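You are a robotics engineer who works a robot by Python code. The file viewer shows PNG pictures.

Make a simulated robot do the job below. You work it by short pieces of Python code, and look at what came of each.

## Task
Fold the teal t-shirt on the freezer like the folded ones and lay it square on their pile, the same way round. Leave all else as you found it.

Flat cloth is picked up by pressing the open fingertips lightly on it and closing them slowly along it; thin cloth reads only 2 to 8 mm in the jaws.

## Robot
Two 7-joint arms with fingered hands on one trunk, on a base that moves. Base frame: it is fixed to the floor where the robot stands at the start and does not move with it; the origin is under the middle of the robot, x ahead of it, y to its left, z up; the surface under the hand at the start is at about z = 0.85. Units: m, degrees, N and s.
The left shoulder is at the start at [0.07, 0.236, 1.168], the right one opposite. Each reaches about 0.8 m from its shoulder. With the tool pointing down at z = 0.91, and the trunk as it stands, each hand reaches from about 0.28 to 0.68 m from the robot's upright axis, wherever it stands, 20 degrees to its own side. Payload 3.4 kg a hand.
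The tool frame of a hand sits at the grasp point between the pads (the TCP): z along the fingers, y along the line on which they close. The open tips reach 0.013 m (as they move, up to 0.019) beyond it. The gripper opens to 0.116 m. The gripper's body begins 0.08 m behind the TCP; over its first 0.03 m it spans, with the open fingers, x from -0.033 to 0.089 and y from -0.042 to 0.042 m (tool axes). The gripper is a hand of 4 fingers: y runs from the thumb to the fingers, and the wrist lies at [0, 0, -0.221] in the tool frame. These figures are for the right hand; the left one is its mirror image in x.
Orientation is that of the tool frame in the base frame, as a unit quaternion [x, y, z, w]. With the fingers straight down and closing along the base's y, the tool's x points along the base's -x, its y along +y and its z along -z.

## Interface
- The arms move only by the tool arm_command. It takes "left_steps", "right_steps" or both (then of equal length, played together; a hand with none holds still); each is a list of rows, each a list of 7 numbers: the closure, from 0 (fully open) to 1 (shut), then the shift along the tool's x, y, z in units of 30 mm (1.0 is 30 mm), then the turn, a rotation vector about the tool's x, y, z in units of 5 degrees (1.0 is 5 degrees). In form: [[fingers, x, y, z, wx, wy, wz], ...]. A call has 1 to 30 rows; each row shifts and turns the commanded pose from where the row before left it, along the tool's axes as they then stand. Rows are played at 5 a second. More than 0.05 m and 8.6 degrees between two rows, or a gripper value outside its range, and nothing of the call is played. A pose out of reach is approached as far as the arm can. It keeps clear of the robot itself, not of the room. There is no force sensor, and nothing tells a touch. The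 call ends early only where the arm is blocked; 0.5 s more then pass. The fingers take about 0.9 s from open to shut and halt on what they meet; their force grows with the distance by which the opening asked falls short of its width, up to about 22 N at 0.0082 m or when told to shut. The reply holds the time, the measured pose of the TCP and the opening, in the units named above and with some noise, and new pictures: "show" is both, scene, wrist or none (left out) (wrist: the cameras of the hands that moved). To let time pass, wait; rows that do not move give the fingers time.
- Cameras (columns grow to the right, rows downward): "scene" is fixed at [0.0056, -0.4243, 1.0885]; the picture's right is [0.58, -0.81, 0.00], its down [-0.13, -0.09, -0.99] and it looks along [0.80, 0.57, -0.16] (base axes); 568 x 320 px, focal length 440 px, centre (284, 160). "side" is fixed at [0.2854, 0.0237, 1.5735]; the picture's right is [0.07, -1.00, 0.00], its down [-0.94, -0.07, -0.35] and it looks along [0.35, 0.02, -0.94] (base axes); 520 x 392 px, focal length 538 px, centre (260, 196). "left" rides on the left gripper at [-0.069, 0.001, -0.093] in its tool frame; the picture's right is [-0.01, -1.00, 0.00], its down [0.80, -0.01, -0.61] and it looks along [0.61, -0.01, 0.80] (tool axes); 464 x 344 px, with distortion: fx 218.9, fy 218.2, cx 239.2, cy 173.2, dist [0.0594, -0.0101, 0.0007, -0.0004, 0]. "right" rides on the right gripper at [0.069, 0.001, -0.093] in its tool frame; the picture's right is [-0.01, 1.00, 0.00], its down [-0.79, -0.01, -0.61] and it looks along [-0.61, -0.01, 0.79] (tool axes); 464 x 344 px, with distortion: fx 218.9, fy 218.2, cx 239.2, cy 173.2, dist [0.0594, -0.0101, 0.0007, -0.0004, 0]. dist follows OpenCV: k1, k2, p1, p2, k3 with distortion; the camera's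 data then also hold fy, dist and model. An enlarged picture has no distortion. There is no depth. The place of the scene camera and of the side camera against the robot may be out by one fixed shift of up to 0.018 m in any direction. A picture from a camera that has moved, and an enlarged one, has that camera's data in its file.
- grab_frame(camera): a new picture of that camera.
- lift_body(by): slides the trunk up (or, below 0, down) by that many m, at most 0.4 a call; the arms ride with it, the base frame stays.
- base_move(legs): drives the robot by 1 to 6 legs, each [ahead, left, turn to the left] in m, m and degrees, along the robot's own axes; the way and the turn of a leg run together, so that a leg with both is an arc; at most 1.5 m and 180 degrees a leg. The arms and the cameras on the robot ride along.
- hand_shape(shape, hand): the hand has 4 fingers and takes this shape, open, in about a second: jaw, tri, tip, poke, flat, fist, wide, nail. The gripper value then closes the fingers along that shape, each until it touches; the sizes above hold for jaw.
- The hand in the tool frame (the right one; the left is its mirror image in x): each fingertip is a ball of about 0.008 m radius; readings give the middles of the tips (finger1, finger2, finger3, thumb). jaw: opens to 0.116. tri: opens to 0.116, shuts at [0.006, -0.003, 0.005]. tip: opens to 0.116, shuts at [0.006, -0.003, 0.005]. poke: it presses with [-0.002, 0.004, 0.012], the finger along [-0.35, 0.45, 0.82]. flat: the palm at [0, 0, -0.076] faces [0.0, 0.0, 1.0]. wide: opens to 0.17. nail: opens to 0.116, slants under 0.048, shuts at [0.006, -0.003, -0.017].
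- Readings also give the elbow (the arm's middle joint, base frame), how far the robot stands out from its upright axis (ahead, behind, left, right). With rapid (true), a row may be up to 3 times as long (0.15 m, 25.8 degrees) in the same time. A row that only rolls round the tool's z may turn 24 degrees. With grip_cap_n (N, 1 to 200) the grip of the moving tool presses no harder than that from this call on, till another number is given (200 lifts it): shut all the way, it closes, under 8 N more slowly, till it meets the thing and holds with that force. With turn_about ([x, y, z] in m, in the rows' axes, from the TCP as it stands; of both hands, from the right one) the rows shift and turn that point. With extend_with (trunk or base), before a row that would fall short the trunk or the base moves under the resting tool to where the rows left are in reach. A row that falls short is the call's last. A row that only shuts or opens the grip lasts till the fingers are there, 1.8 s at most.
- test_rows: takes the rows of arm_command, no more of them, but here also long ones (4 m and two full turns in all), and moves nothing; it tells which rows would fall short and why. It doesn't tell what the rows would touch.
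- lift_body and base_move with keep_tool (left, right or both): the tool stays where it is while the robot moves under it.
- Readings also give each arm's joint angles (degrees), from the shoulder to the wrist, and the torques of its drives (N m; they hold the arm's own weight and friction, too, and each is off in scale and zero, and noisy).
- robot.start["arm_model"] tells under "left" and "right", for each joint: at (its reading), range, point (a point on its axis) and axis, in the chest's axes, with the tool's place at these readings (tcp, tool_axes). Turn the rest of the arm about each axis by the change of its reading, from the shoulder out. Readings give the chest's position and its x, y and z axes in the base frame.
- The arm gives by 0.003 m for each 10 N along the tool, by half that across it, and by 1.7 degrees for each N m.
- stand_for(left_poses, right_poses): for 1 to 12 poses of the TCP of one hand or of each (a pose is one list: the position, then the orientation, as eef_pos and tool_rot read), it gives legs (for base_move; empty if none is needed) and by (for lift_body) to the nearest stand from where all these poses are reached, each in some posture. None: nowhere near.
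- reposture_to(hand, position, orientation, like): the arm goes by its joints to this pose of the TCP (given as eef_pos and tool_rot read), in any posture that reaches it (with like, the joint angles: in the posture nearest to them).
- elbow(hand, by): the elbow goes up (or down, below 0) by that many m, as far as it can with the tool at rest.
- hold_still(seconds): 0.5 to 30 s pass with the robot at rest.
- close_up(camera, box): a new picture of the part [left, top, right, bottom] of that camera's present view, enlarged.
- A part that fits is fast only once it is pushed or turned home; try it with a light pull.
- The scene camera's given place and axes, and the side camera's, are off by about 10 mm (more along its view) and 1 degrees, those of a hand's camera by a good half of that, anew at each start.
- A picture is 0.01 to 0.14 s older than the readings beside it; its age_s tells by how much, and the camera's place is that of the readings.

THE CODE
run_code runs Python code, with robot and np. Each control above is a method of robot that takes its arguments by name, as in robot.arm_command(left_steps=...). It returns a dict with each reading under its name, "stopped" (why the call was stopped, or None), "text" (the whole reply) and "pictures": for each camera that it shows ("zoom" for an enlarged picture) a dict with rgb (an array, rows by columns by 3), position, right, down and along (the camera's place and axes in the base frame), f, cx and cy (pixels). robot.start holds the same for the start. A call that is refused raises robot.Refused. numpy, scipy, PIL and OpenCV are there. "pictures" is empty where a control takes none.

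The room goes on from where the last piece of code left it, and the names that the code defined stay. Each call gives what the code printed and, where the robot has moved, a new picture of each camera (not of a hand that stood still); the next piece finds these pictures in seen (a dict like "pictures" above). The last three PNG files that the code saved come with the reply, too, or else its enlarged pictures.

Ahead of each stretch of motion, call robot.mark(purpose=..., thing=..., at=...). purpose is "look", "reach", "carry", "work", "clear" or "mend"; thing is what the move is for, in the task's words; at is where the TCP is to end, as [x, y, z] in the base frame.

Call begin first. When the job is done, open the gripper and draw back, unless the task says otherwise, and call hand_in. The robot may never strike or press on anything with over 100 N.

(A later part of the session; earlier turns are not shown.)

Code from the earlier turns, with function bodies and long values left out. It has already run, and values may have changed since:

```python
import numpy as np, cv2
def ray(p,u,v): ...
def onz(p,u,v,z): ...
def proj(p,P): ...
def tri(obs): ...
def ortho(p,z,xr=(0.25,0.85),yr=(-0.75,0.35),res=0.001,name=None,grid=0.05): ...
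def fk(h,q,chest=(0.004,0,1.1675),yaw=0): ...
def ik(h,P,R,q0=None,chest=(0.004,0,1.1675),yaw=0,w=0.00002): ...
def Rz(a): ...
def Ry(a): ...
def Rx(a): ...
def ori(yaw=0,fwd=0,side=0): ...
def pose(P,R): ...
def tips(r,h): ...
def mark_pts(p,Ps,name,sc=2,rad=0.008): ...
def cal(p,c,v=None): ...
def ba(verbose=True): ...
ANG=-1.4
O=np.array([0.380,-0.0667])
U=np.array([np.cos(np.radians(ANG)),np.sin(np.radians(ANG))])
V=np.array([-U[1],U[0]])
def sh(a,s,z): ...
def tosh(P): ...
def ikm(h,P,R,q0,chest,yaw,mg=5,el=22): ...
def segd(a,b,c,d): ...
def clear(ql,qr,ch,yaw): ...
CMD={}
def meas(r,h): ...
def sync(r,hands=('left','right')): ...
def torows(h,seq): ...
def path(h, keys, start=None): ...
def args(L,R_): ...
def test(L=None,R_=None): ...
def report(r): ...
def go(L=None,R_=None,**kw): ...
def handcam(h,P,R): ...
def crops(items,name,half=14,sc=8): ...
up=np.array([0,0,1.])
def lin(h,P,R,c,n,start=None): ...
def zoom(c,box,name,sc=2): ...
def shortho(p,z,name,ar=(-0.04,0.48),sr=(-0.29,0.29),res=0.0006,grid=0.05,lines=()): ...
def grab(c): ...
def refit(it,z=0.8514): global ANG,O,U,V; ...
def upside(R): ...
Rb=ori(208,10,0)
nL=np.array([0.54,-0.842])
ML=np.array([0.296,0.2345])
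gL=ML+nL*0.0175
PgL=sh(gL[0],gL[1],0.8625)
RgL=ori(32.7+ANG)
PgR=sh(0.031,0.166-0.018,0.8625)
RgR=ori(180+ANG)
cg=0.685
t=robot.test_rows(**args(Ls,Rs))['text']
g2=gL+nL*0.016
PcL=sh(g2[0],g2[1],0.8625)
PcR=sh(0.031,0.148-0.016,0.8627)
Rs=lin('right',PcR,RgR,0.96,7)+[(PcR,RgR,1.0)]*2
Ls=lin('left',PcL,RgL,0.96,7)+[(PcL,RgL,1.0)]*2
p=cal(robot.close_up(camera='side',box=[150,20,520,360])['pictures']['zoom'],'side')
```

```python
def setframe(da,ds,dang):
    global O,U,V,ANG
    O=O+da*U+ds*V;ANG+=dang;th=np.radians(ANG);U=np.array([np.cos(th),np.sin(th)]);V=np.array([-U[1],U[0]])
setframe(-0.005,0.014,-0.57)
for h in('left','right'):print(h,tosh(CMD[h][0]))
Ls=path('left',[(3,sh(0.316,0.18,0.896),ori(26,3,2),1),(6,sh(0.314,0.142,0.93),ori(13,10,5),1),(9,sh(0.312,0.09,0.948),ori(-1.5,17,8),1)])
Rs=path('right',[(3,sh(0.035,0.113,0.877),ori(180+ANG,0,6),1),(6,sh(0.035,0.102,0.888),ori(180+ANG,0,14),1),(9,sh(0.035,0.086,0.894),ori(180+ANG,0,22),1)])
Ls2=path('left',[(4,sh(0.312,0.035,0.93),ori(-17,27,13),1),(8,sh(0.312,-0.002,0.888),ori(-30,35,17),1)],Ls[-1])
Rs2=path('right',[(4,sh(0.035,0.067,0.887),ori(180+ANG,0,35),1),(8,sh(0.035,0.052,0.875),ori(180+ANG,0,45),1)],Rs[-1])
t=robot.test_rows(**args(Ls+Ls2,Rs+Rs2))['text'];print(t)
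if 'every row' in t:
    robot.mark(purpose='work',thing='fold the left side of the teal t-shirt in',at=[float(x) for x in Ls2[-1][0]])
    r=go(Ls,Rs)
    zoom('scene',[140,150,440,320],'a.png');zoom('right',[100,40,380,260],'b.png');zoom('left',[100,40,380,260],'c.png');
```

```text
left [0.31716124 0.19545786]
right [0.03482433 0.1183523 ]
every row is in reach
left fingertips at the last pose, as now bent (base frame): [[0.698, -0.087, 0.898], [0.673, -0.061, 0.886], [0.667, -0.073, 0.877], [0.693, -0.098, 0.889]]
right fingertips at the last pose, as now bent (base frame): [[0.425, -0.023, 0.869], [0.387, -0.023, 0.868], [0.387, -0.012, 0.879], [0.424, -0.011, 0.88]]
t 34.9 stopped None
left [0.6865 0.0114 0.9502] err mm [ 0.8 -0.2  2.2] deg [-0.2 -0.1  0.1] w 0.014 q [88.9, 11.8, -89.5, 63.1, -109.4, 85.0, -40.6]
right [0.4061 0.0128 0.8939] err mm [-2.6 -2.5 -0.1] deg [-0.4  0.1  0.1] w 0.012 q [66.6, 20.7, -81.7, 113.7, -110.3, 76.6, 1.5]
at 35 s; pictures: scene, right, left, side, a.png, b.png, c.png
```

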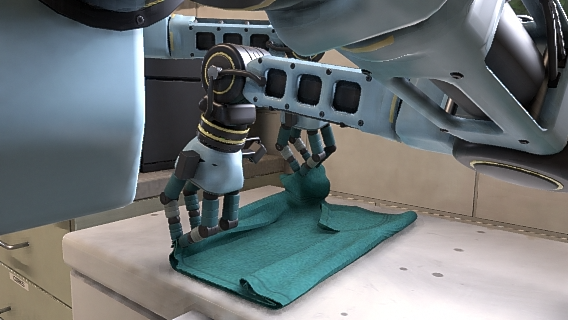

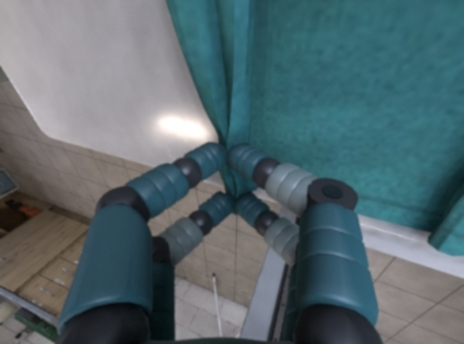

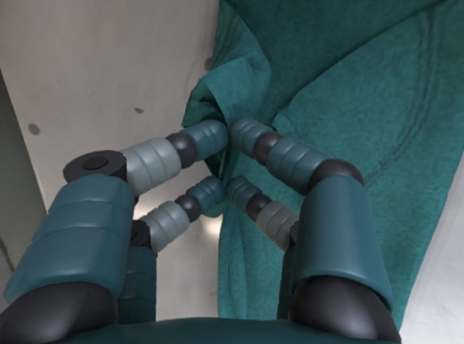

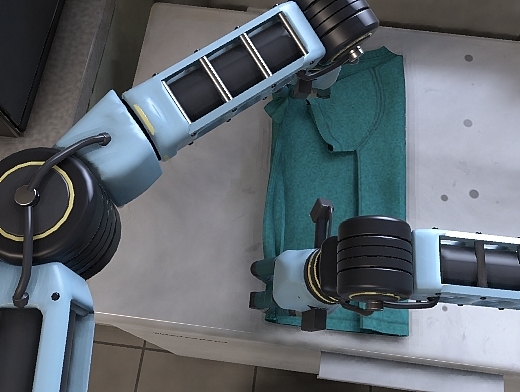

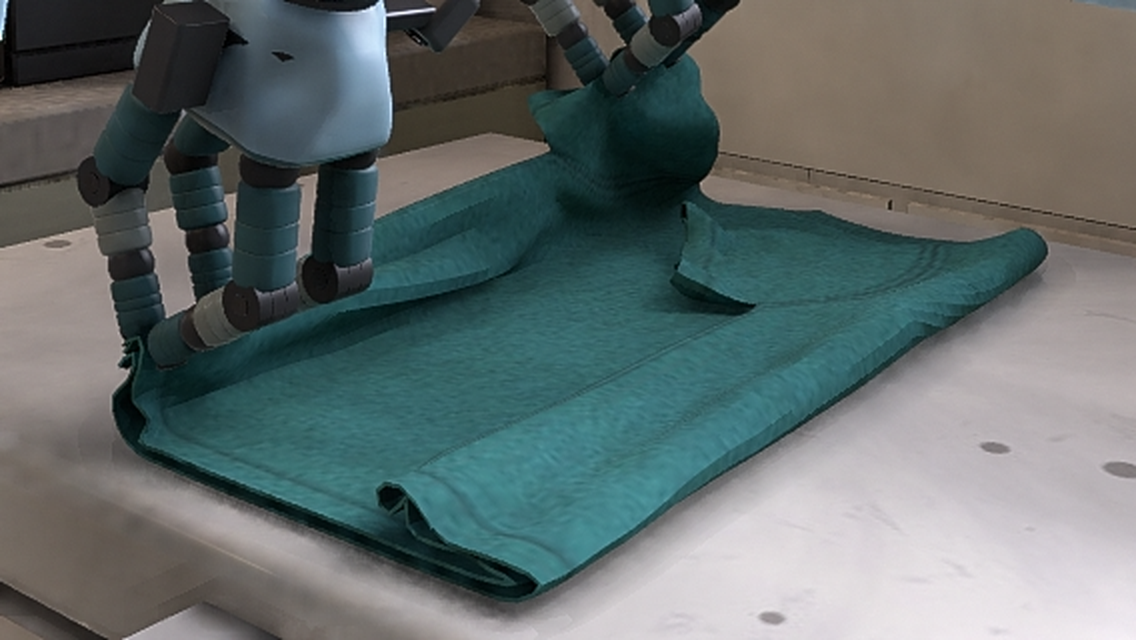

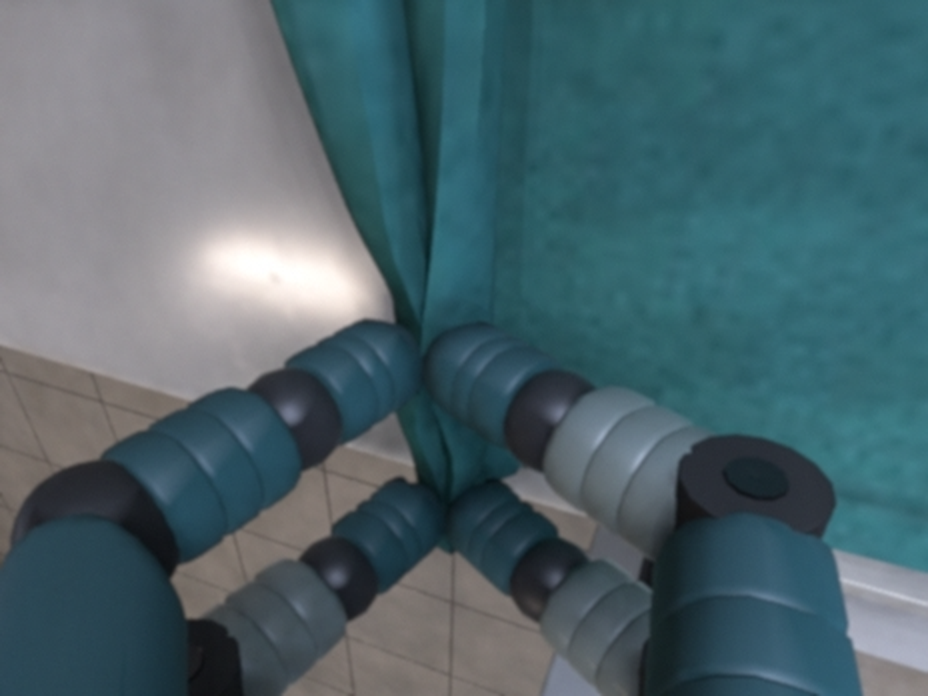

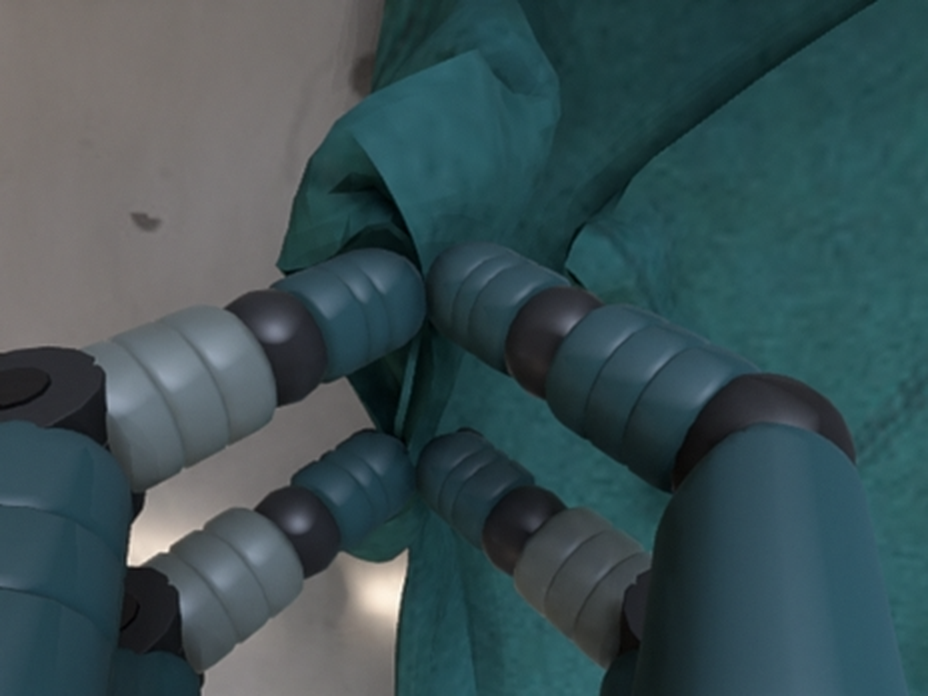

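```python
Ls2=path('left',[(2,sh(0.312,0.068,0.961),ori(-7,21,10),1),(6,sh(0.312,0.014,0.934),ori(-20,29,14),1),(10,sh(0.312,-0.010,0.89),ori(-30,35,17),1)])
Rs2=path('right',[(2,sh(0.035,0.079,0.897),ori(180+ANG,0,27),1),(6,sh(0.035,0.061,0.888),ori(180+ANG,0,37),1),(10,sh(0.035,0.051,0.875),ori(180+ANG,0,45),1)])
t=robot.test_rows(**args(Ls2,Rs2))['text'];print(t)
if 'every row' in t:
    r=go(Ls2,Rs2)
    zoom('scene',[140,150,440,320],'a.png')
    p=cal(robot.close_up(camera='side',box=[150,20,520,360])['pictures']['zoom'],'side');shortho(p,0.855,'b.png',lines=(-0.09,0.09),sr=(-0.2,0.2))
    shortho(grab('left'),0.858,'c.png',lines=(-0.09,0.09),sr=(-0.2,0.2));
```

```text
every row is in reach
left fingertips at the last pose, as now bent (base frame): [[0.698, -0.096, 0.9], [0.673, -0.069, 0.888], [0.667, -0.081, 0.879], [0.693, -0.106, 0.891]]
right fingertips at the last pose, as now bent (base frame): [[0.425, -0.024, 0.869], [0.387, -0.025, 0.867], [0.387, -0.014, 0.878], [0.424, -0.012, 0.88]]
t 38.4 stopped None
left [ 0.6818 -0.0889  0.8927] err mm [-1.1 -0.5  2.7] deg [ 0.1 -0.2 -0. ] w 0.0141 q [85.7, -7.3, -105.4, 56.9, -125.4, 76.6, -51.0]
right [ 0.4066 -0.0217  0.8756] err mm [-1.1 -2.   0.6] deg [-0.2  0.2  0.1] w 0.0119 q [51.2, 42.9, -77.6, 122.6, -108.4, 48.9, -17.2]
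at 38 s; pictures: scene, right, left, side, a.png, b.png, c.png
```

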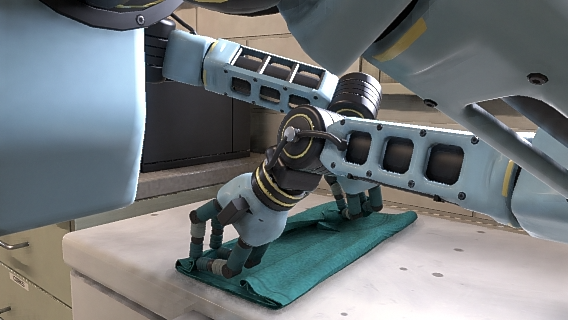

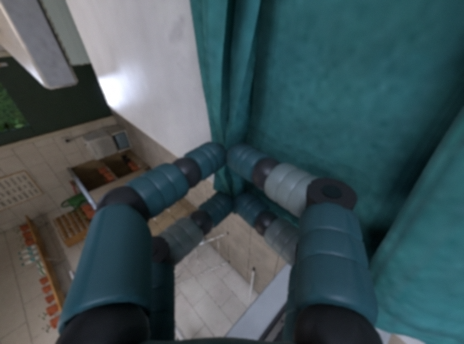

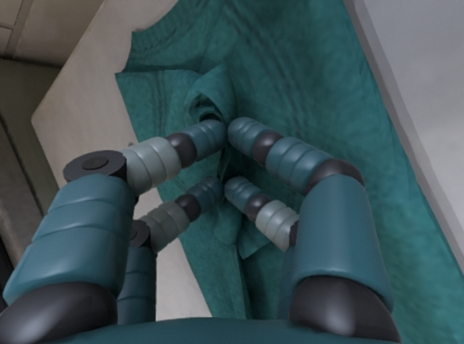

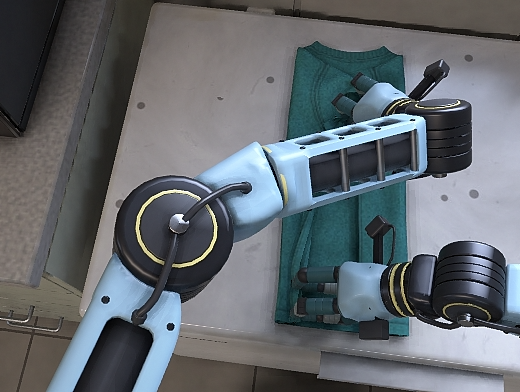

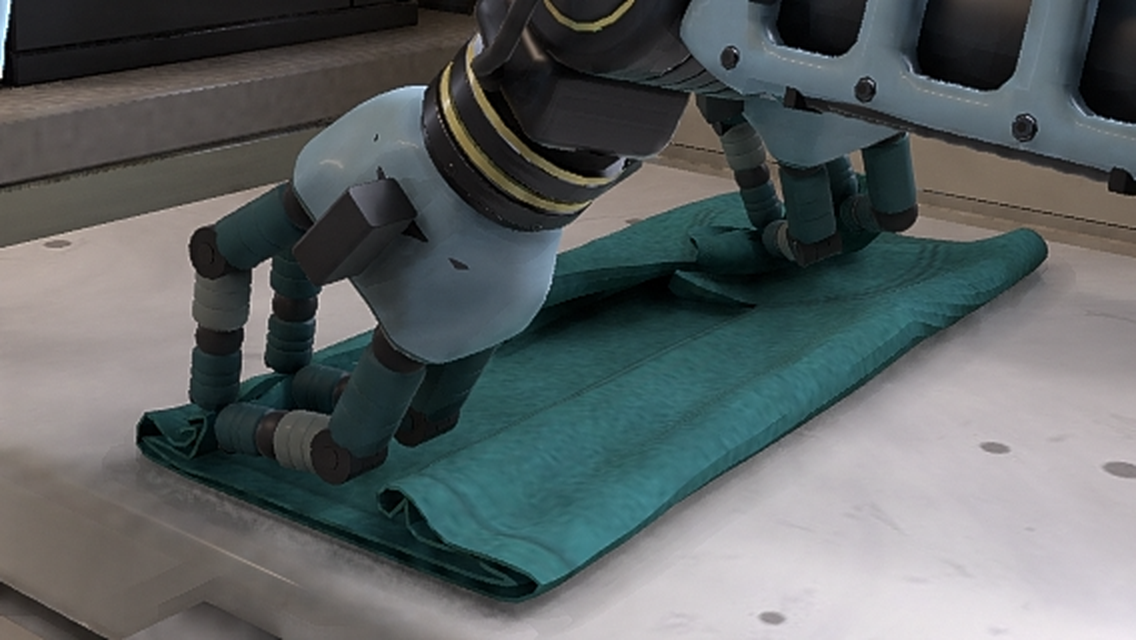

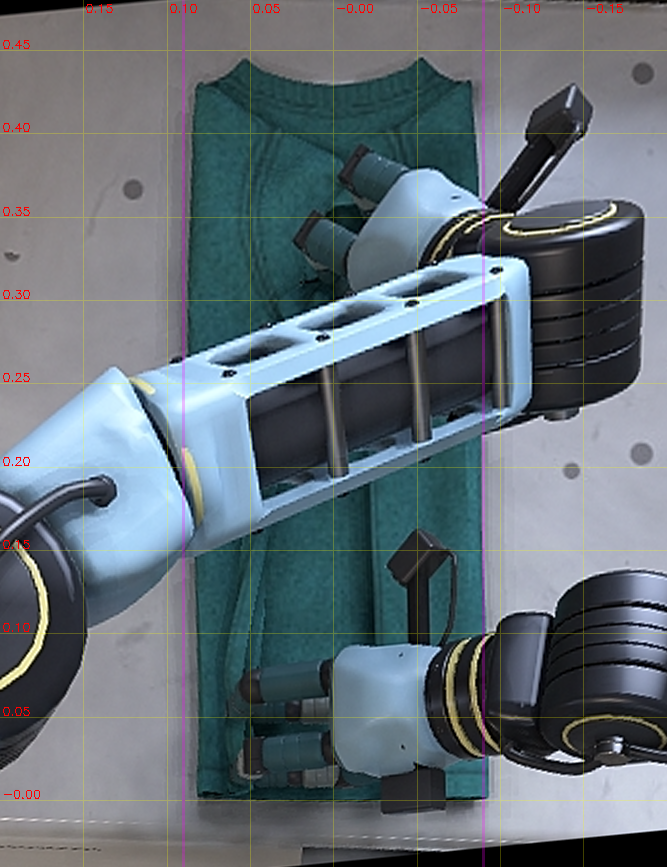

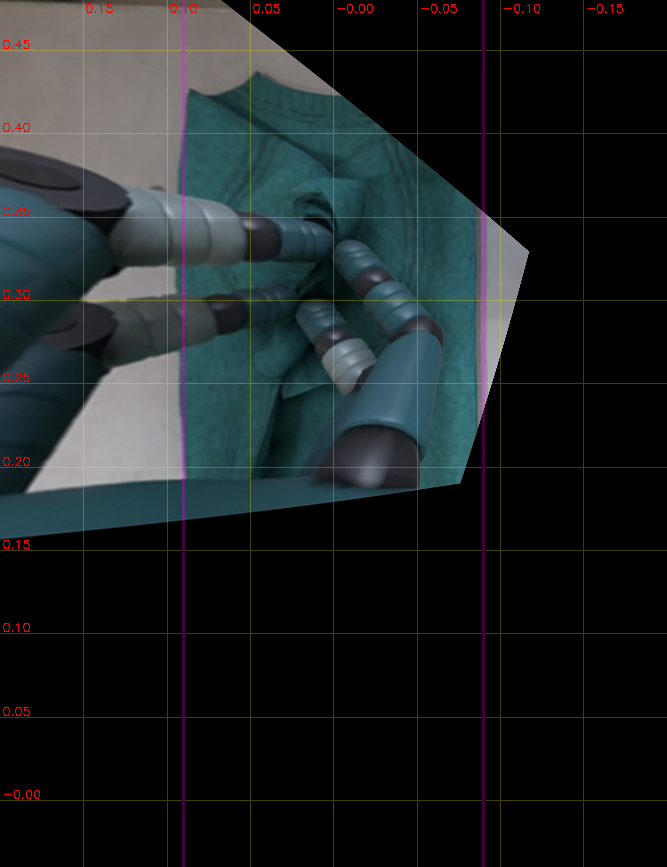

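```python
PL,RL,_=CMD['left'];PR,RR,_=CMD['right']
b=np.r_[V,0]
Ls=lin('left',PL+b*0.007-up*0.002,RL,1,2);Ls+=lin('left',PL+b*0.005,RL,0.76,4,Ls[-1])
Rs=lin('right',PR+b*0.006,RR,1,2);Rs+=lin('right',PR+b*0.006+upside(RR)*0.007+np.array([0,-0.004,0.004]),RR,0.78,4,Rs[-1])
robot.mark(purpose='clear',thing='left flap of the teal t-shirt',at=[float(x) for x in Ls[-1][0]])
r=go(Ls,Rs)
zoom('scene',[160,180,420,320],'a.png');zoom('right',[100,20,380,240],'b.png');zoom('left',[100,40,380,260],'c.png');
print(tips(r,'left').round(3),[tosh(x).round(3) for x in tips(r,'left')])
```

```text
t 40.1 stopped None
left [ 0.6816 -0.0822  0.8902] err mm [-1.4  1.2  0.2] deg [ 0.3 -0.2  0.2] w 0.0276 q [85.9, -5.8, -105.6, 58.7, -125.6, 76.5, -50.7]
right [ 0.4062 -0.0137  0.8836] err mm [-1.8 -0.9 -0.3] deg [-0.2  0.2  0.1] w 0.0253 q [52.2, 41.6, -77.1, 122.8, -108.6, 50.2, -15.4]
[[ 0.707 -0.076  0.904]
 [ 0.68  -0.052  0.891]
 [ 0.663 -0.085  0.868]
 [ 0.689 -0.109  0.881]] [array([0.336, 0.003]), array([0.308, 0.026]), array([ 0.292, -0.007]), array([ 0.319, -0.03 ])]
at 40 s; pictures: scene, right, left, side, a.png, b.png, c.png
```

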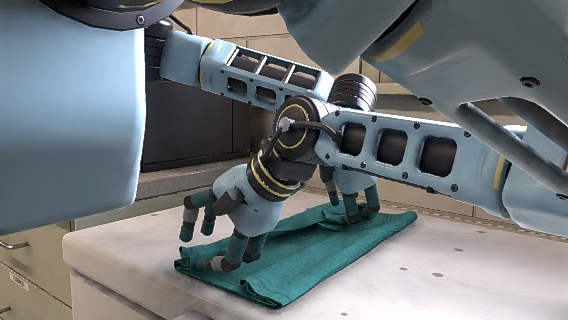

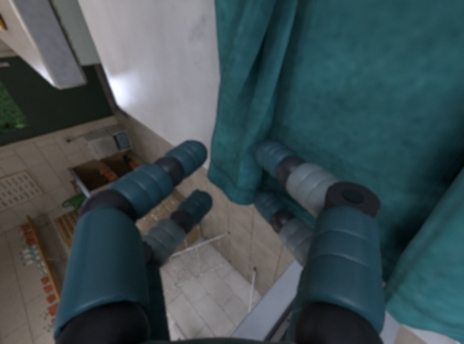

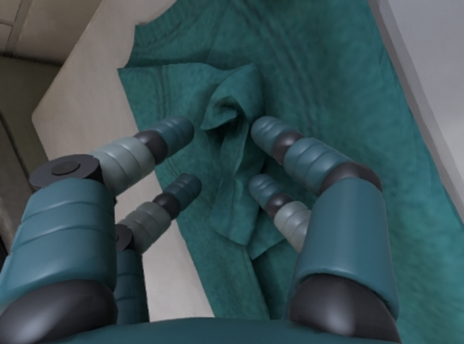

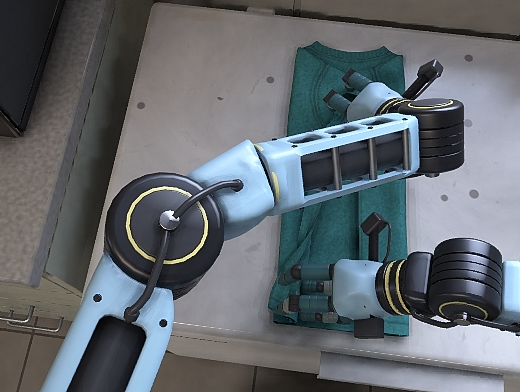

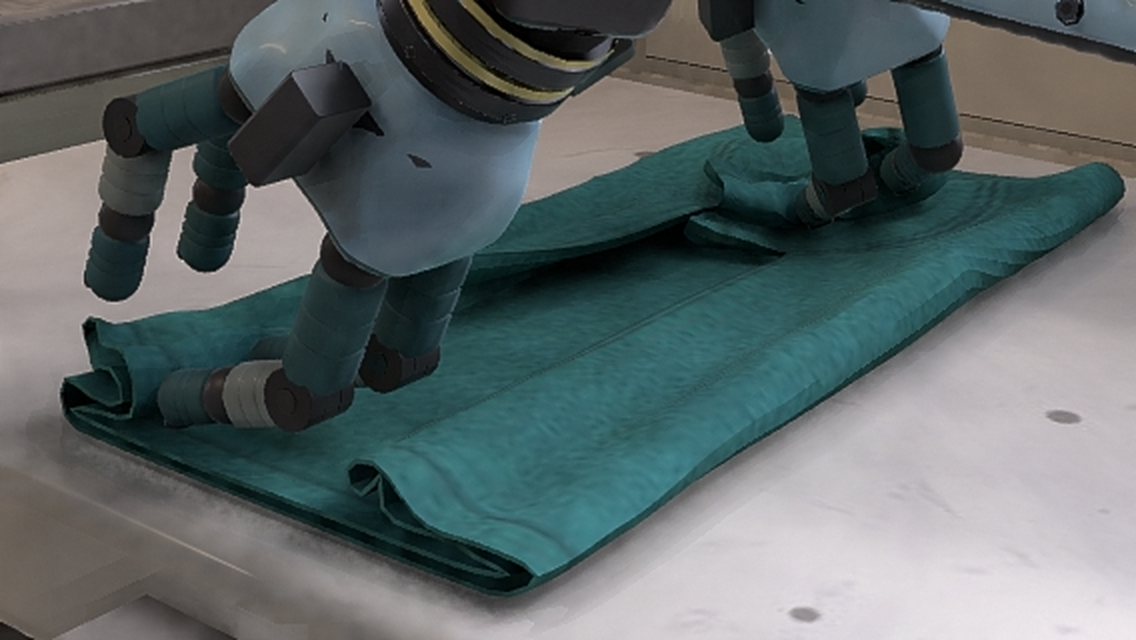

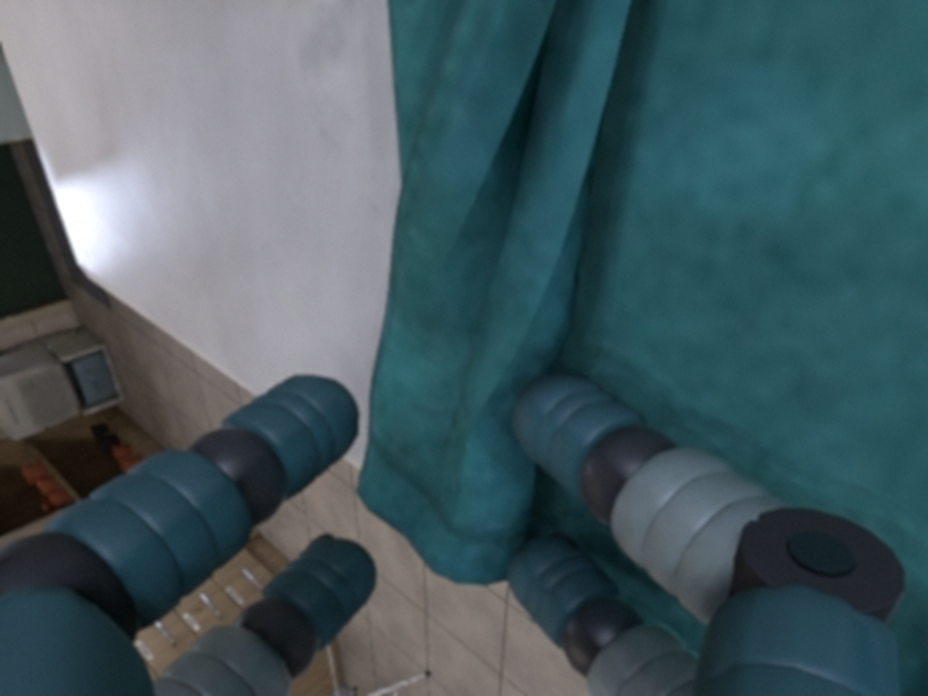

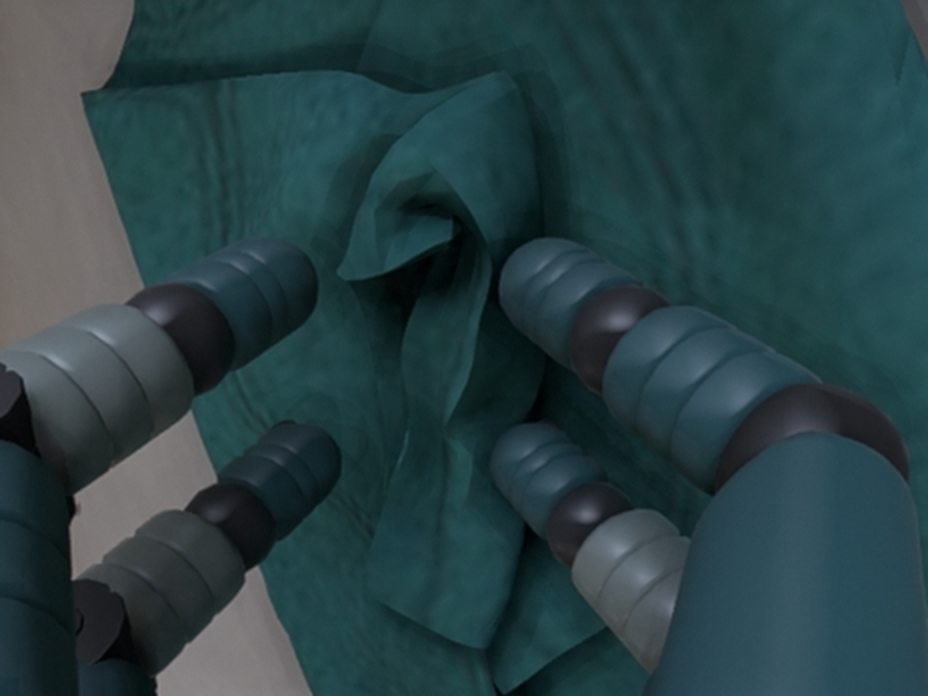

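```python
Rsw=ori(-30,16,-13)
Ls=path('left',[(4,sh(0.323,0.009,0.893),Rsw,0.58),(8,sh(0.30,-0.035,0.887),Rsw,0.62),(12,sh(0.272,-0.085,0.887),Rsw,0.66),(15,sh(0.26,-0.095,0.915),Rsw,0.66)])
Rs=path('right',[(4,sh(0.035,0.04,0.893),ori(180+ANG,0,20),0.78),(8,sh(0.035,-0.015,0.898),ori(180+ANG,0,8),0.75),(15,sh(0.05,-0.17,0.95),ori(180+ANG,0,0),0.66)])
t=robot.test_rows(**args(Ls,Rs))['text'];print(t)
if 'every row' in t:
    r=go(Ls,Rs)
    zoom('scene',[160,180,420,320],'a.png');zoom('left',[0,0,464,344],'c.png')
    p=cal(robot.close_up(camera='side',box=[150,20,520,360])['pictures']['zoom'],'side');shortho(p,0.855,'b.png',lines=(-0.09,0.09),sr=(-0.2,0.2))
```

```text
every row is in reach
left fingertips at the last pose, as now bent (base frame): [[0.656, -0.161, 0.917], [0.624, -0.145, 0.904], [0.603, -0.183, 0.906], [0.634, -0.199, 0.919]]
right fingertips at the last pose, as now bent (base frame): [[0.434, -0.263, 0.945], [0.396, -0.262, 0.945], [0.397, -0.22, 0.945], [0.435, -0.221, 0.945]]
Traceback (most recent call last):
  File "code35", line 7, in <module>
    r=go(Ls,Rs)
  File "code11", line 37, in go
    r=robot.arm_command(**args(L,R_),**kw)
Refused: row 1 steps farther than a row can; nothing moved
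at 40 s; pictures: scene, side
```

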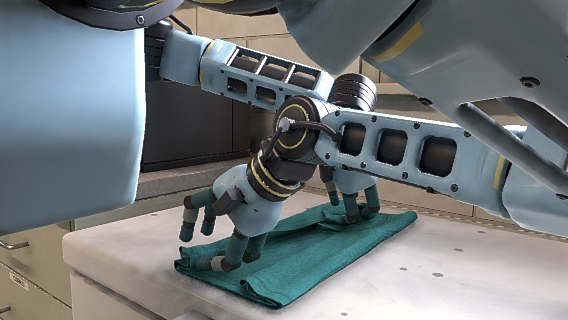

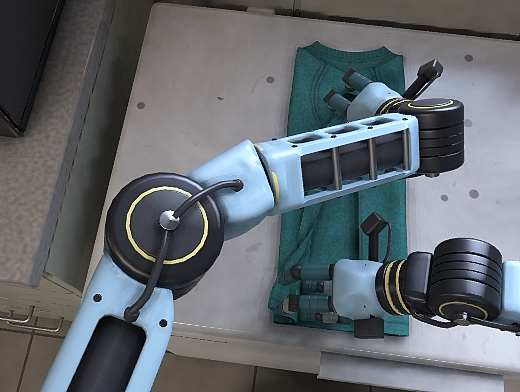

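```python
def ok(L=None,R_=None):
    a=args(L,R_);good=True
    for k,v in a.items():
        v=np.array(v);ms=np.linalg.norm(v[:,1:4],axis=1).max()*30;ma=np.linalg.norm(v[:,4:],axis=1).max()*5
        if ms>49.5 or ma>8.55: print(k,'too long',ms,ma);good=False
    t=robot.test_rows(**a)['text'];print(t)
    return good and 'every row' in t
Ls=path('left',[(5,sh(0.323,0.009,0.893),Rsw,0.58),(9,sh(0.30,-0.035,0.887),Rsw,0.62),(13,sh(0.272,-0.085,0.887),Rsw,0.66),(16,sh(0.26,-0.095,0.915),Rsw,0.66)])
Rs=path('right',[(4,sh(0.035,0.04,0.893),ori(180+ANG,0,20),0.78),(8,sh(0.035,-0.015,0.898),ori(180+ANG,0,8),0.75),(16,sh(0.05,-0.17,0.95),ori(180+ANG,0,0),0.66)])
if ok(Ls,Rs):
    r=go(Ls,Rs)
    zoom('scene',[160,180,420,320],'a.png');zoom('left',[0,0,464,344],'c.png')
    p=cal(robot.close_up(camera='side',box=[150,20,520,360])['pictures']['zoom'],'side');shortho(p,0.855,'b.png',lines=(-0.09,0.09),sr=(-0.2,0.2))
```

```text
every row is in reach
left fingertips at the last pose, as now bent (base frame): [[0.656, -0.161, 0.917], [0.625, -0.145, 0.904], [0.603, -0.183, 0.906], [0.634, -0.2, 0.919]]
right fingertips at the last pose, as now bent (base frame): [[0.434, -0.263, 0.945], [0.396, -0.262, 0.945], [0.397, -0.22, 0.945], [0.435, -0.221, 0.945]]
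t 44.0 stopped None
left [ 0.6274 -0.1707  0.9162] err mm [-1.1  1.2  1.2] deg [ 0.3 -0.  -0. ] w 0.04 q [83.7, -1.8, -89.2, 61.5, -105.5, 69.5, -53.1]
right [ 0.4176 -0.2415  0.9468] err mm [ 1.1 -0.5 -3.2] deg [ 0.2 -0.   0.1] w 0.0377 q [75.0, 58.6, -74.4, 131.9, -94.1, 97.1, -16.6]
at 44 s; pictures: scene, right, left, side, a.png, c.png, b.png
```

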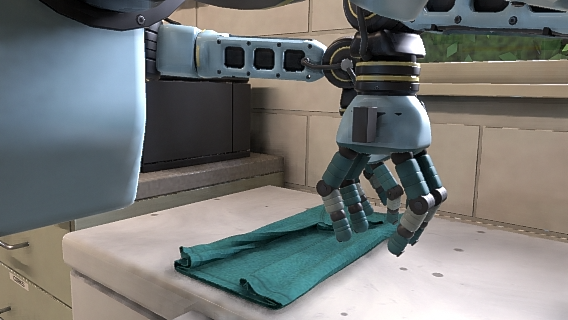

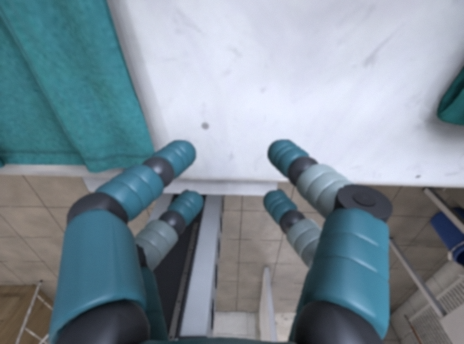

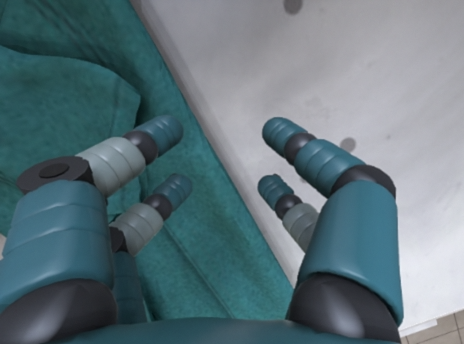

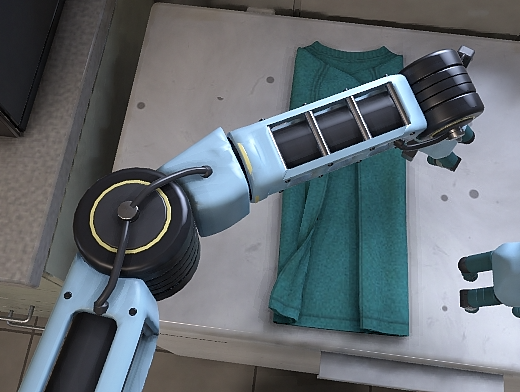

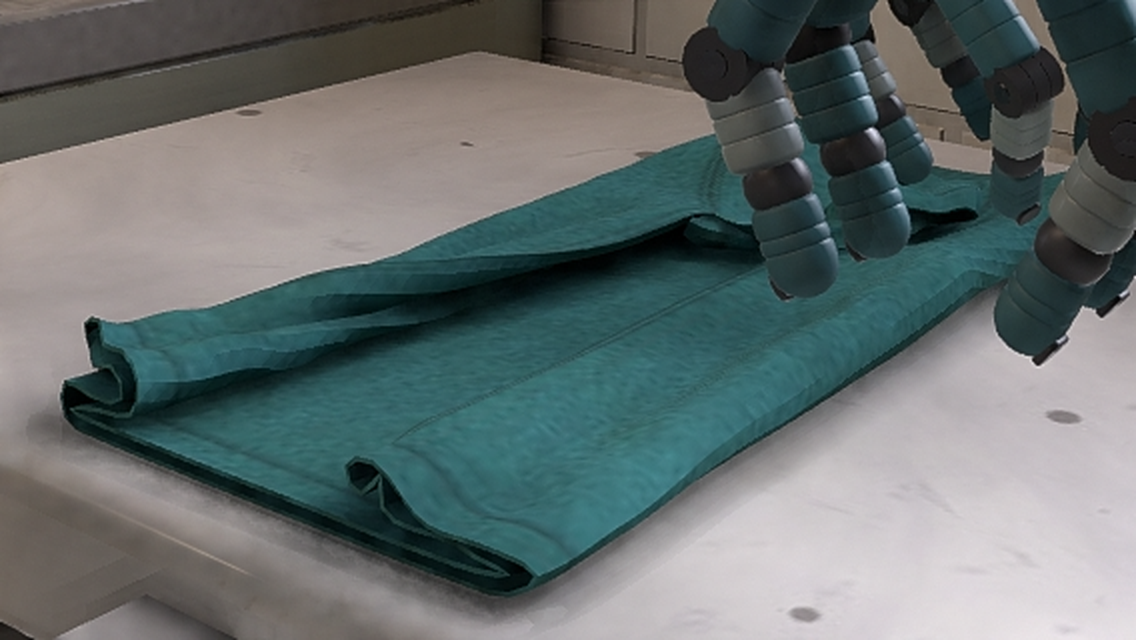

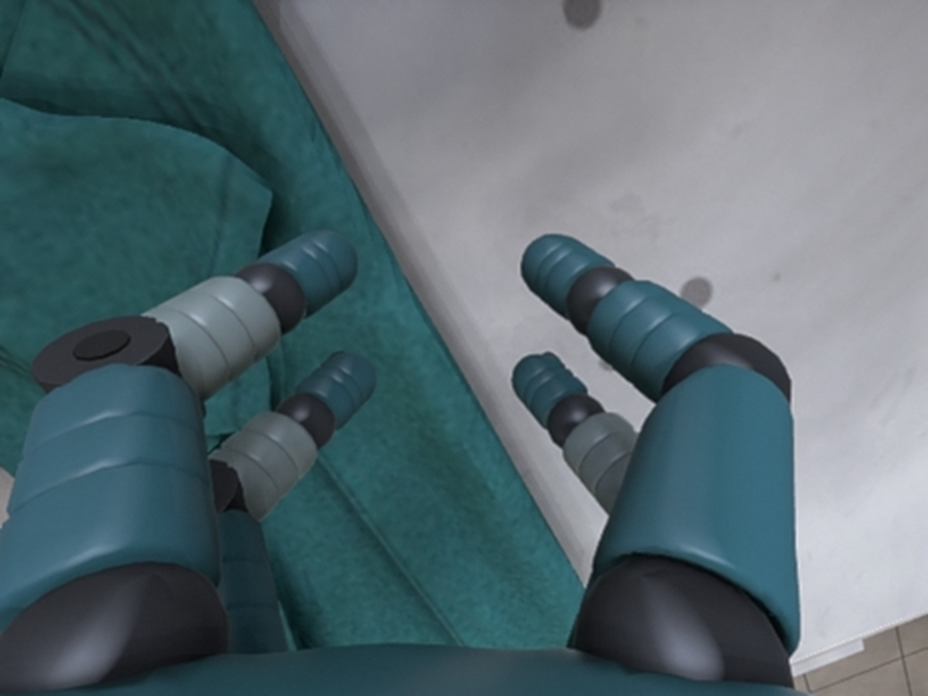

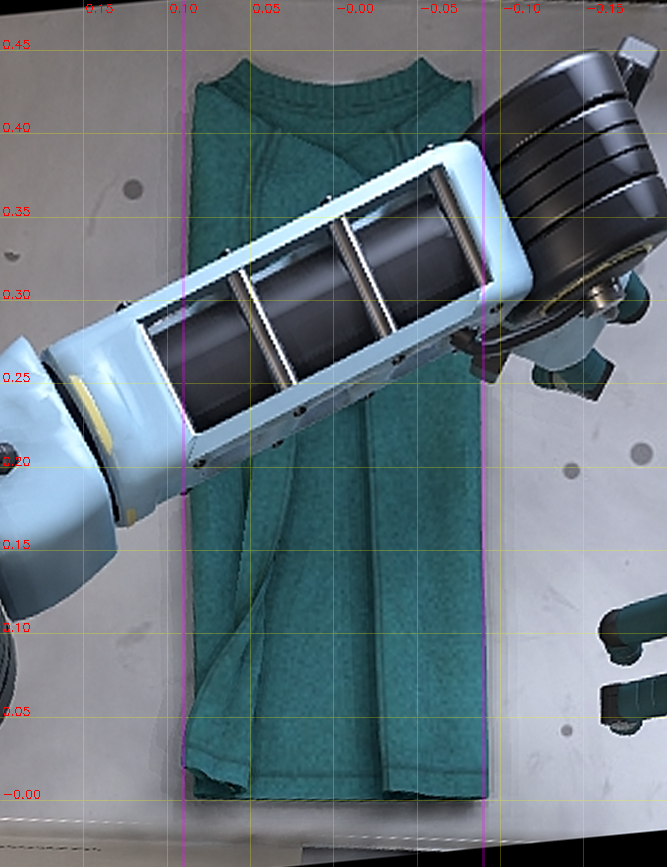

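```python
zs=cal(zoom('scene',[165,235,255,286],'a.png'),'scene')
zd=cal(zoom('side',[255,260,355,335],'b.png'),'side')
```

```text
at 44 s; pictures: a.png, b.png
```

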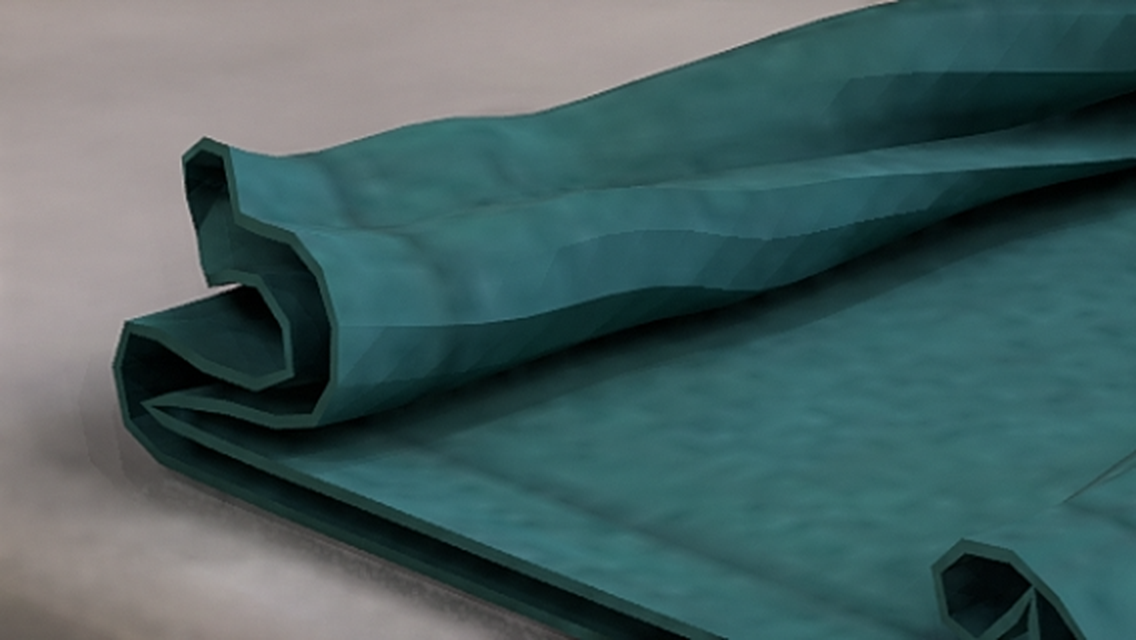

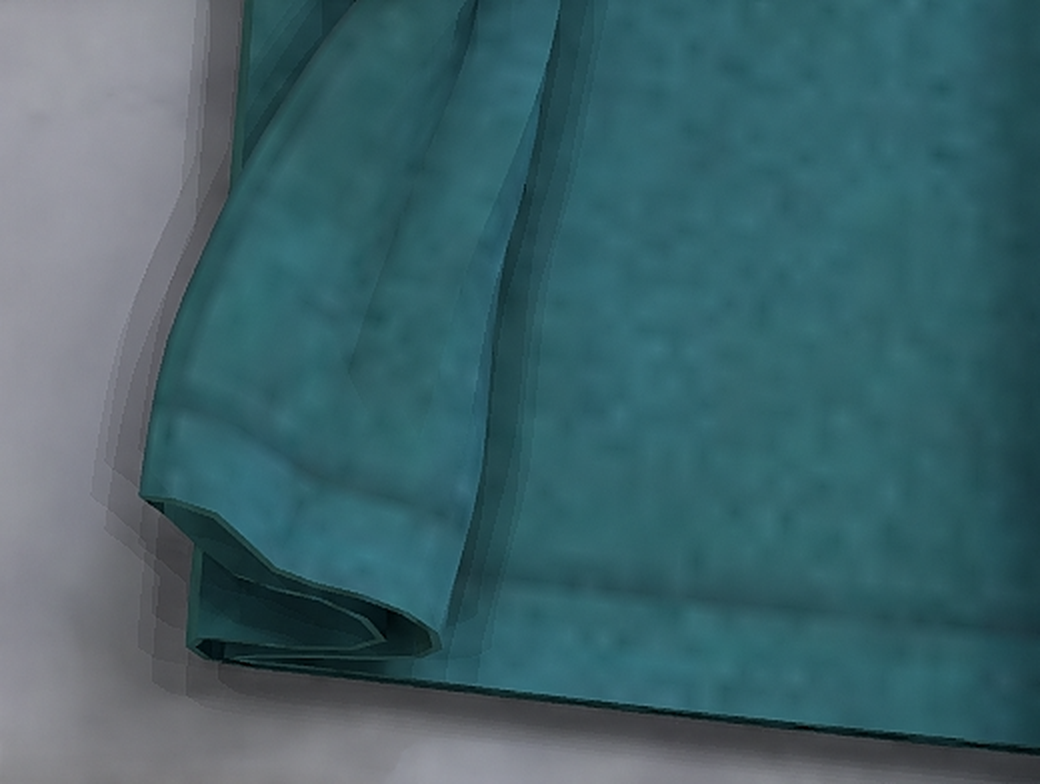

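```python
for a,b in [((205,140),(160,500)),((186,157),(142,495)),((127,323),(200,641)),((335,325),(438,640))]:
    X,e=tri([(zs,a[0]/2,a[1]/2),(zd,b[0]/2,b[1]/2)]);print(X.round(4),tosh(X).round(3),np.round(e,4))
Rbr=ori(90+ANG,0,-14)
Ls=path('left',[(6,sh(0.19,0.03,0.935),ori(15,8,-13),0.66),(13,sh(0.06,0.125,0.912),ori(70,0,-14),0.68),(16,sh(0.045,0.122,0.8865),Rbr,0.68),(20,sh(0.045,0.06,0.8865),Rbr,0.68),(24,sh(0.042,0.0,0.8865),Rbr,0.68),(27,sh(0.035,0.0,0.915),Rbr,0.68)])
Rs=path('right',[(27,sh(0.03,-0.16,0.935),ori(90+ANG,0,10),0.66)])
ok(Ls,Rs)
for tl in (6,10,14):
    L2=path('left',[(6,sh(0.018,0.052,0.868),ori(90+ANG,4,-tl),0.66)],Ls[-1]);R2=path('right',[(6,sh(0.018,-0.056,0.868),ori(90+ANG,4,tl),0.66)],Rs[-1])
    print(tl,robot.test_rows(**args([Ls[8],Ls[15],Ls[-1]]+L2,[Rs[8],Rs[15],Rs[-1]]+R2))['text'])
```

```text
[0.391  0.0187 0.8778] [0.017 0.089] [0.0003 0.0003]
[0.3913 0.0213 0.8754] [0.018 0.092] [0.0002 0.0002]
[0.3756 0.0128 0.8641] [0.002 0.083] [0.0002 0.0002]
[ 0.377  -0.0162  0.8707] [0.004 0.054] [0.0002 0.0002]
every row is in reach
left fingertips at the last pose, as now bent (base frame): [[0.379, -0.052, 0.906], [0.378, -0.089, 0.915], [0.433, -0.09, 0.917], [0.435, -0.054, 0.908]]
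right fingertips at the last pose, as now bent (base frame): [[0.368, -0.248, 0.927], [0.369, -0.211, 0.933], [0.424, -0.212, 0.933], [0.422, -0.25, 0.927]]
6 every row is in reach
left fingertips at the last pose, as now bent (base frame): [[0.364, 0.001, 0.859], [0.363, -0.037, 0.863], [0.418, -0.038, 0.868], [0.419, -0.001, 0.865]]
right fingertips at the last pose, as now bent (base frame): [[0.359, -0.144, 0.859], [0.36, -0.107, 0.863], [0.415, -0.108, 0.867], [0.413, -0.146, 0.863]]
10 every row is in reach
left fingertips at the last pose, as now bent (base frame): [[0.364, 0.0, 0.858], [0.363, -0.037, 0.864], [0.418, -0.038, 0.87], [0.419, -0.001, 0.863]]
right fingertips at the last pose, as now bent (base frame): [[0.359, -0.144, 0.858], [0.36, -0.106, 0.864], [0.415, -0.108, 0.868], [0.413, -0.146, 0.861]]
14 every row is in reach
left fingertips at the last pose, as now bent (base frame): [[0.364, 0.0, 0.857], [0.363, -0.037, 0.866], [0.418, -0.038, 0.871], [0.419, -0.002, 0.862]]
right fingertips at the last pose, as now bent (base frame): [[0.359, -0.143, 0.857], [0.36, -0.106, 0.866], [0.415, -0.108, 0.869], [0.413, -0.145, 0.86]]
at 44 s; pictures: scene, side
```

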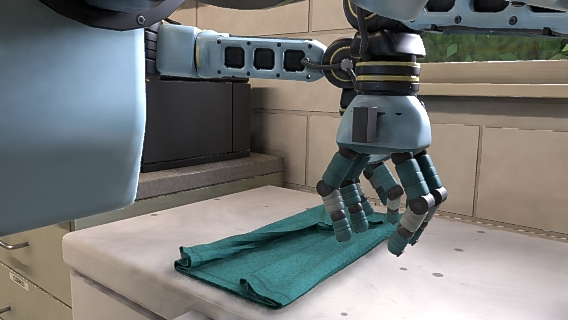

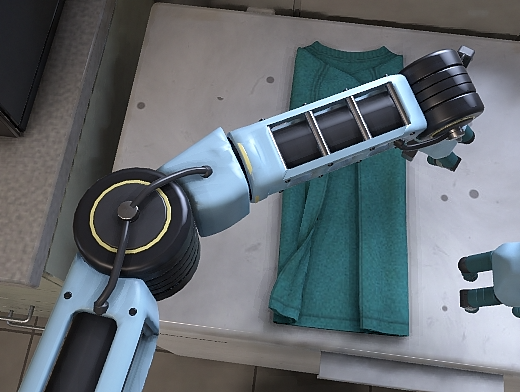

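```python
Rbr=ori(90+ANG,0,0);cb=0.74
Ls=path('left',[(6,sh(0.19,0.03,0.935),ori(15,8,-8),0.68),(13,sh(0.06,0.14,0.905),ori(70,0,0),cb),(16,sh(0.043,0.137,0.8775),Rbr,cb),(18,sh(0.043,0.115,0.878),Rbr,cb),(20,sh(0.043,0.095,0.8825),Rbr,cb),(23,sh(0.043,0.06,0.8845),Rbr,cb),(26,sh(0.04,0.028,0.885),Rbr,cb),(29,sh(0.03,0.035,0.915),ori(90+ANG,0,-6),0.68)])
Rs=path('right',[(29,sh(0.025,-0.125,0.925),ori(90+ANG,2,10),0.66)])
if ok(Ls,Rs):
    robot.mark(purpose='mend',thing='folded-back hem end of the left flap of the teal t-shirt',at=[float(x) for x in Ls[-1][0]])
    r=go(Ls,Rs)
    zoom('scene',[160,180,420,320],'a.png');zoom('left',[0,0,464,344],'c.png')
    p=cal(robot.close_up(camera='side',box=[150,20,520,360])['pictures']['zoom'],'side');shortho(p,0.855,'b.png',lines=(-0.09,0.09),sr=(-0.2,0.2))
```

```text
every row is in reach
left fingertips at the last pose, as now bent (base frame): [[0.374, -0.016, 0.908], [0.373, -0.054, 0.912], [0.429, -0.055, 0.913], [0.43, -0.018, 0.91]]
right fingertips at the last pose, as now bent (base frame): [[0.364, -0.213, 0.916], [0.365, -0.175, 0.922], [0.42, -0.177, 0.924], [0.418, -0.215, 0.917]]
t 50.3 stopped None
left [ 0.4015 -0.033   0.9145] err mm [-0.7  2.6 -0.5] deg [-0.  -0.4  0.2] w 0.0373 q [75.6, 31.4, -83.3, 123.4, -101.5, 90.0, 89.2]
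right [ 0.39   -0.1954  0.9244] err mm [-2.8 -0.  -0.6] deg [0.2 0.2 0.1] w 0.0377 q [68.0, 59.6, -73.6, 138.4, -98.9, 86.0, 78.4]
at 50 s; pictures: scene, right, left, side, a.png, c.png, b.png
```

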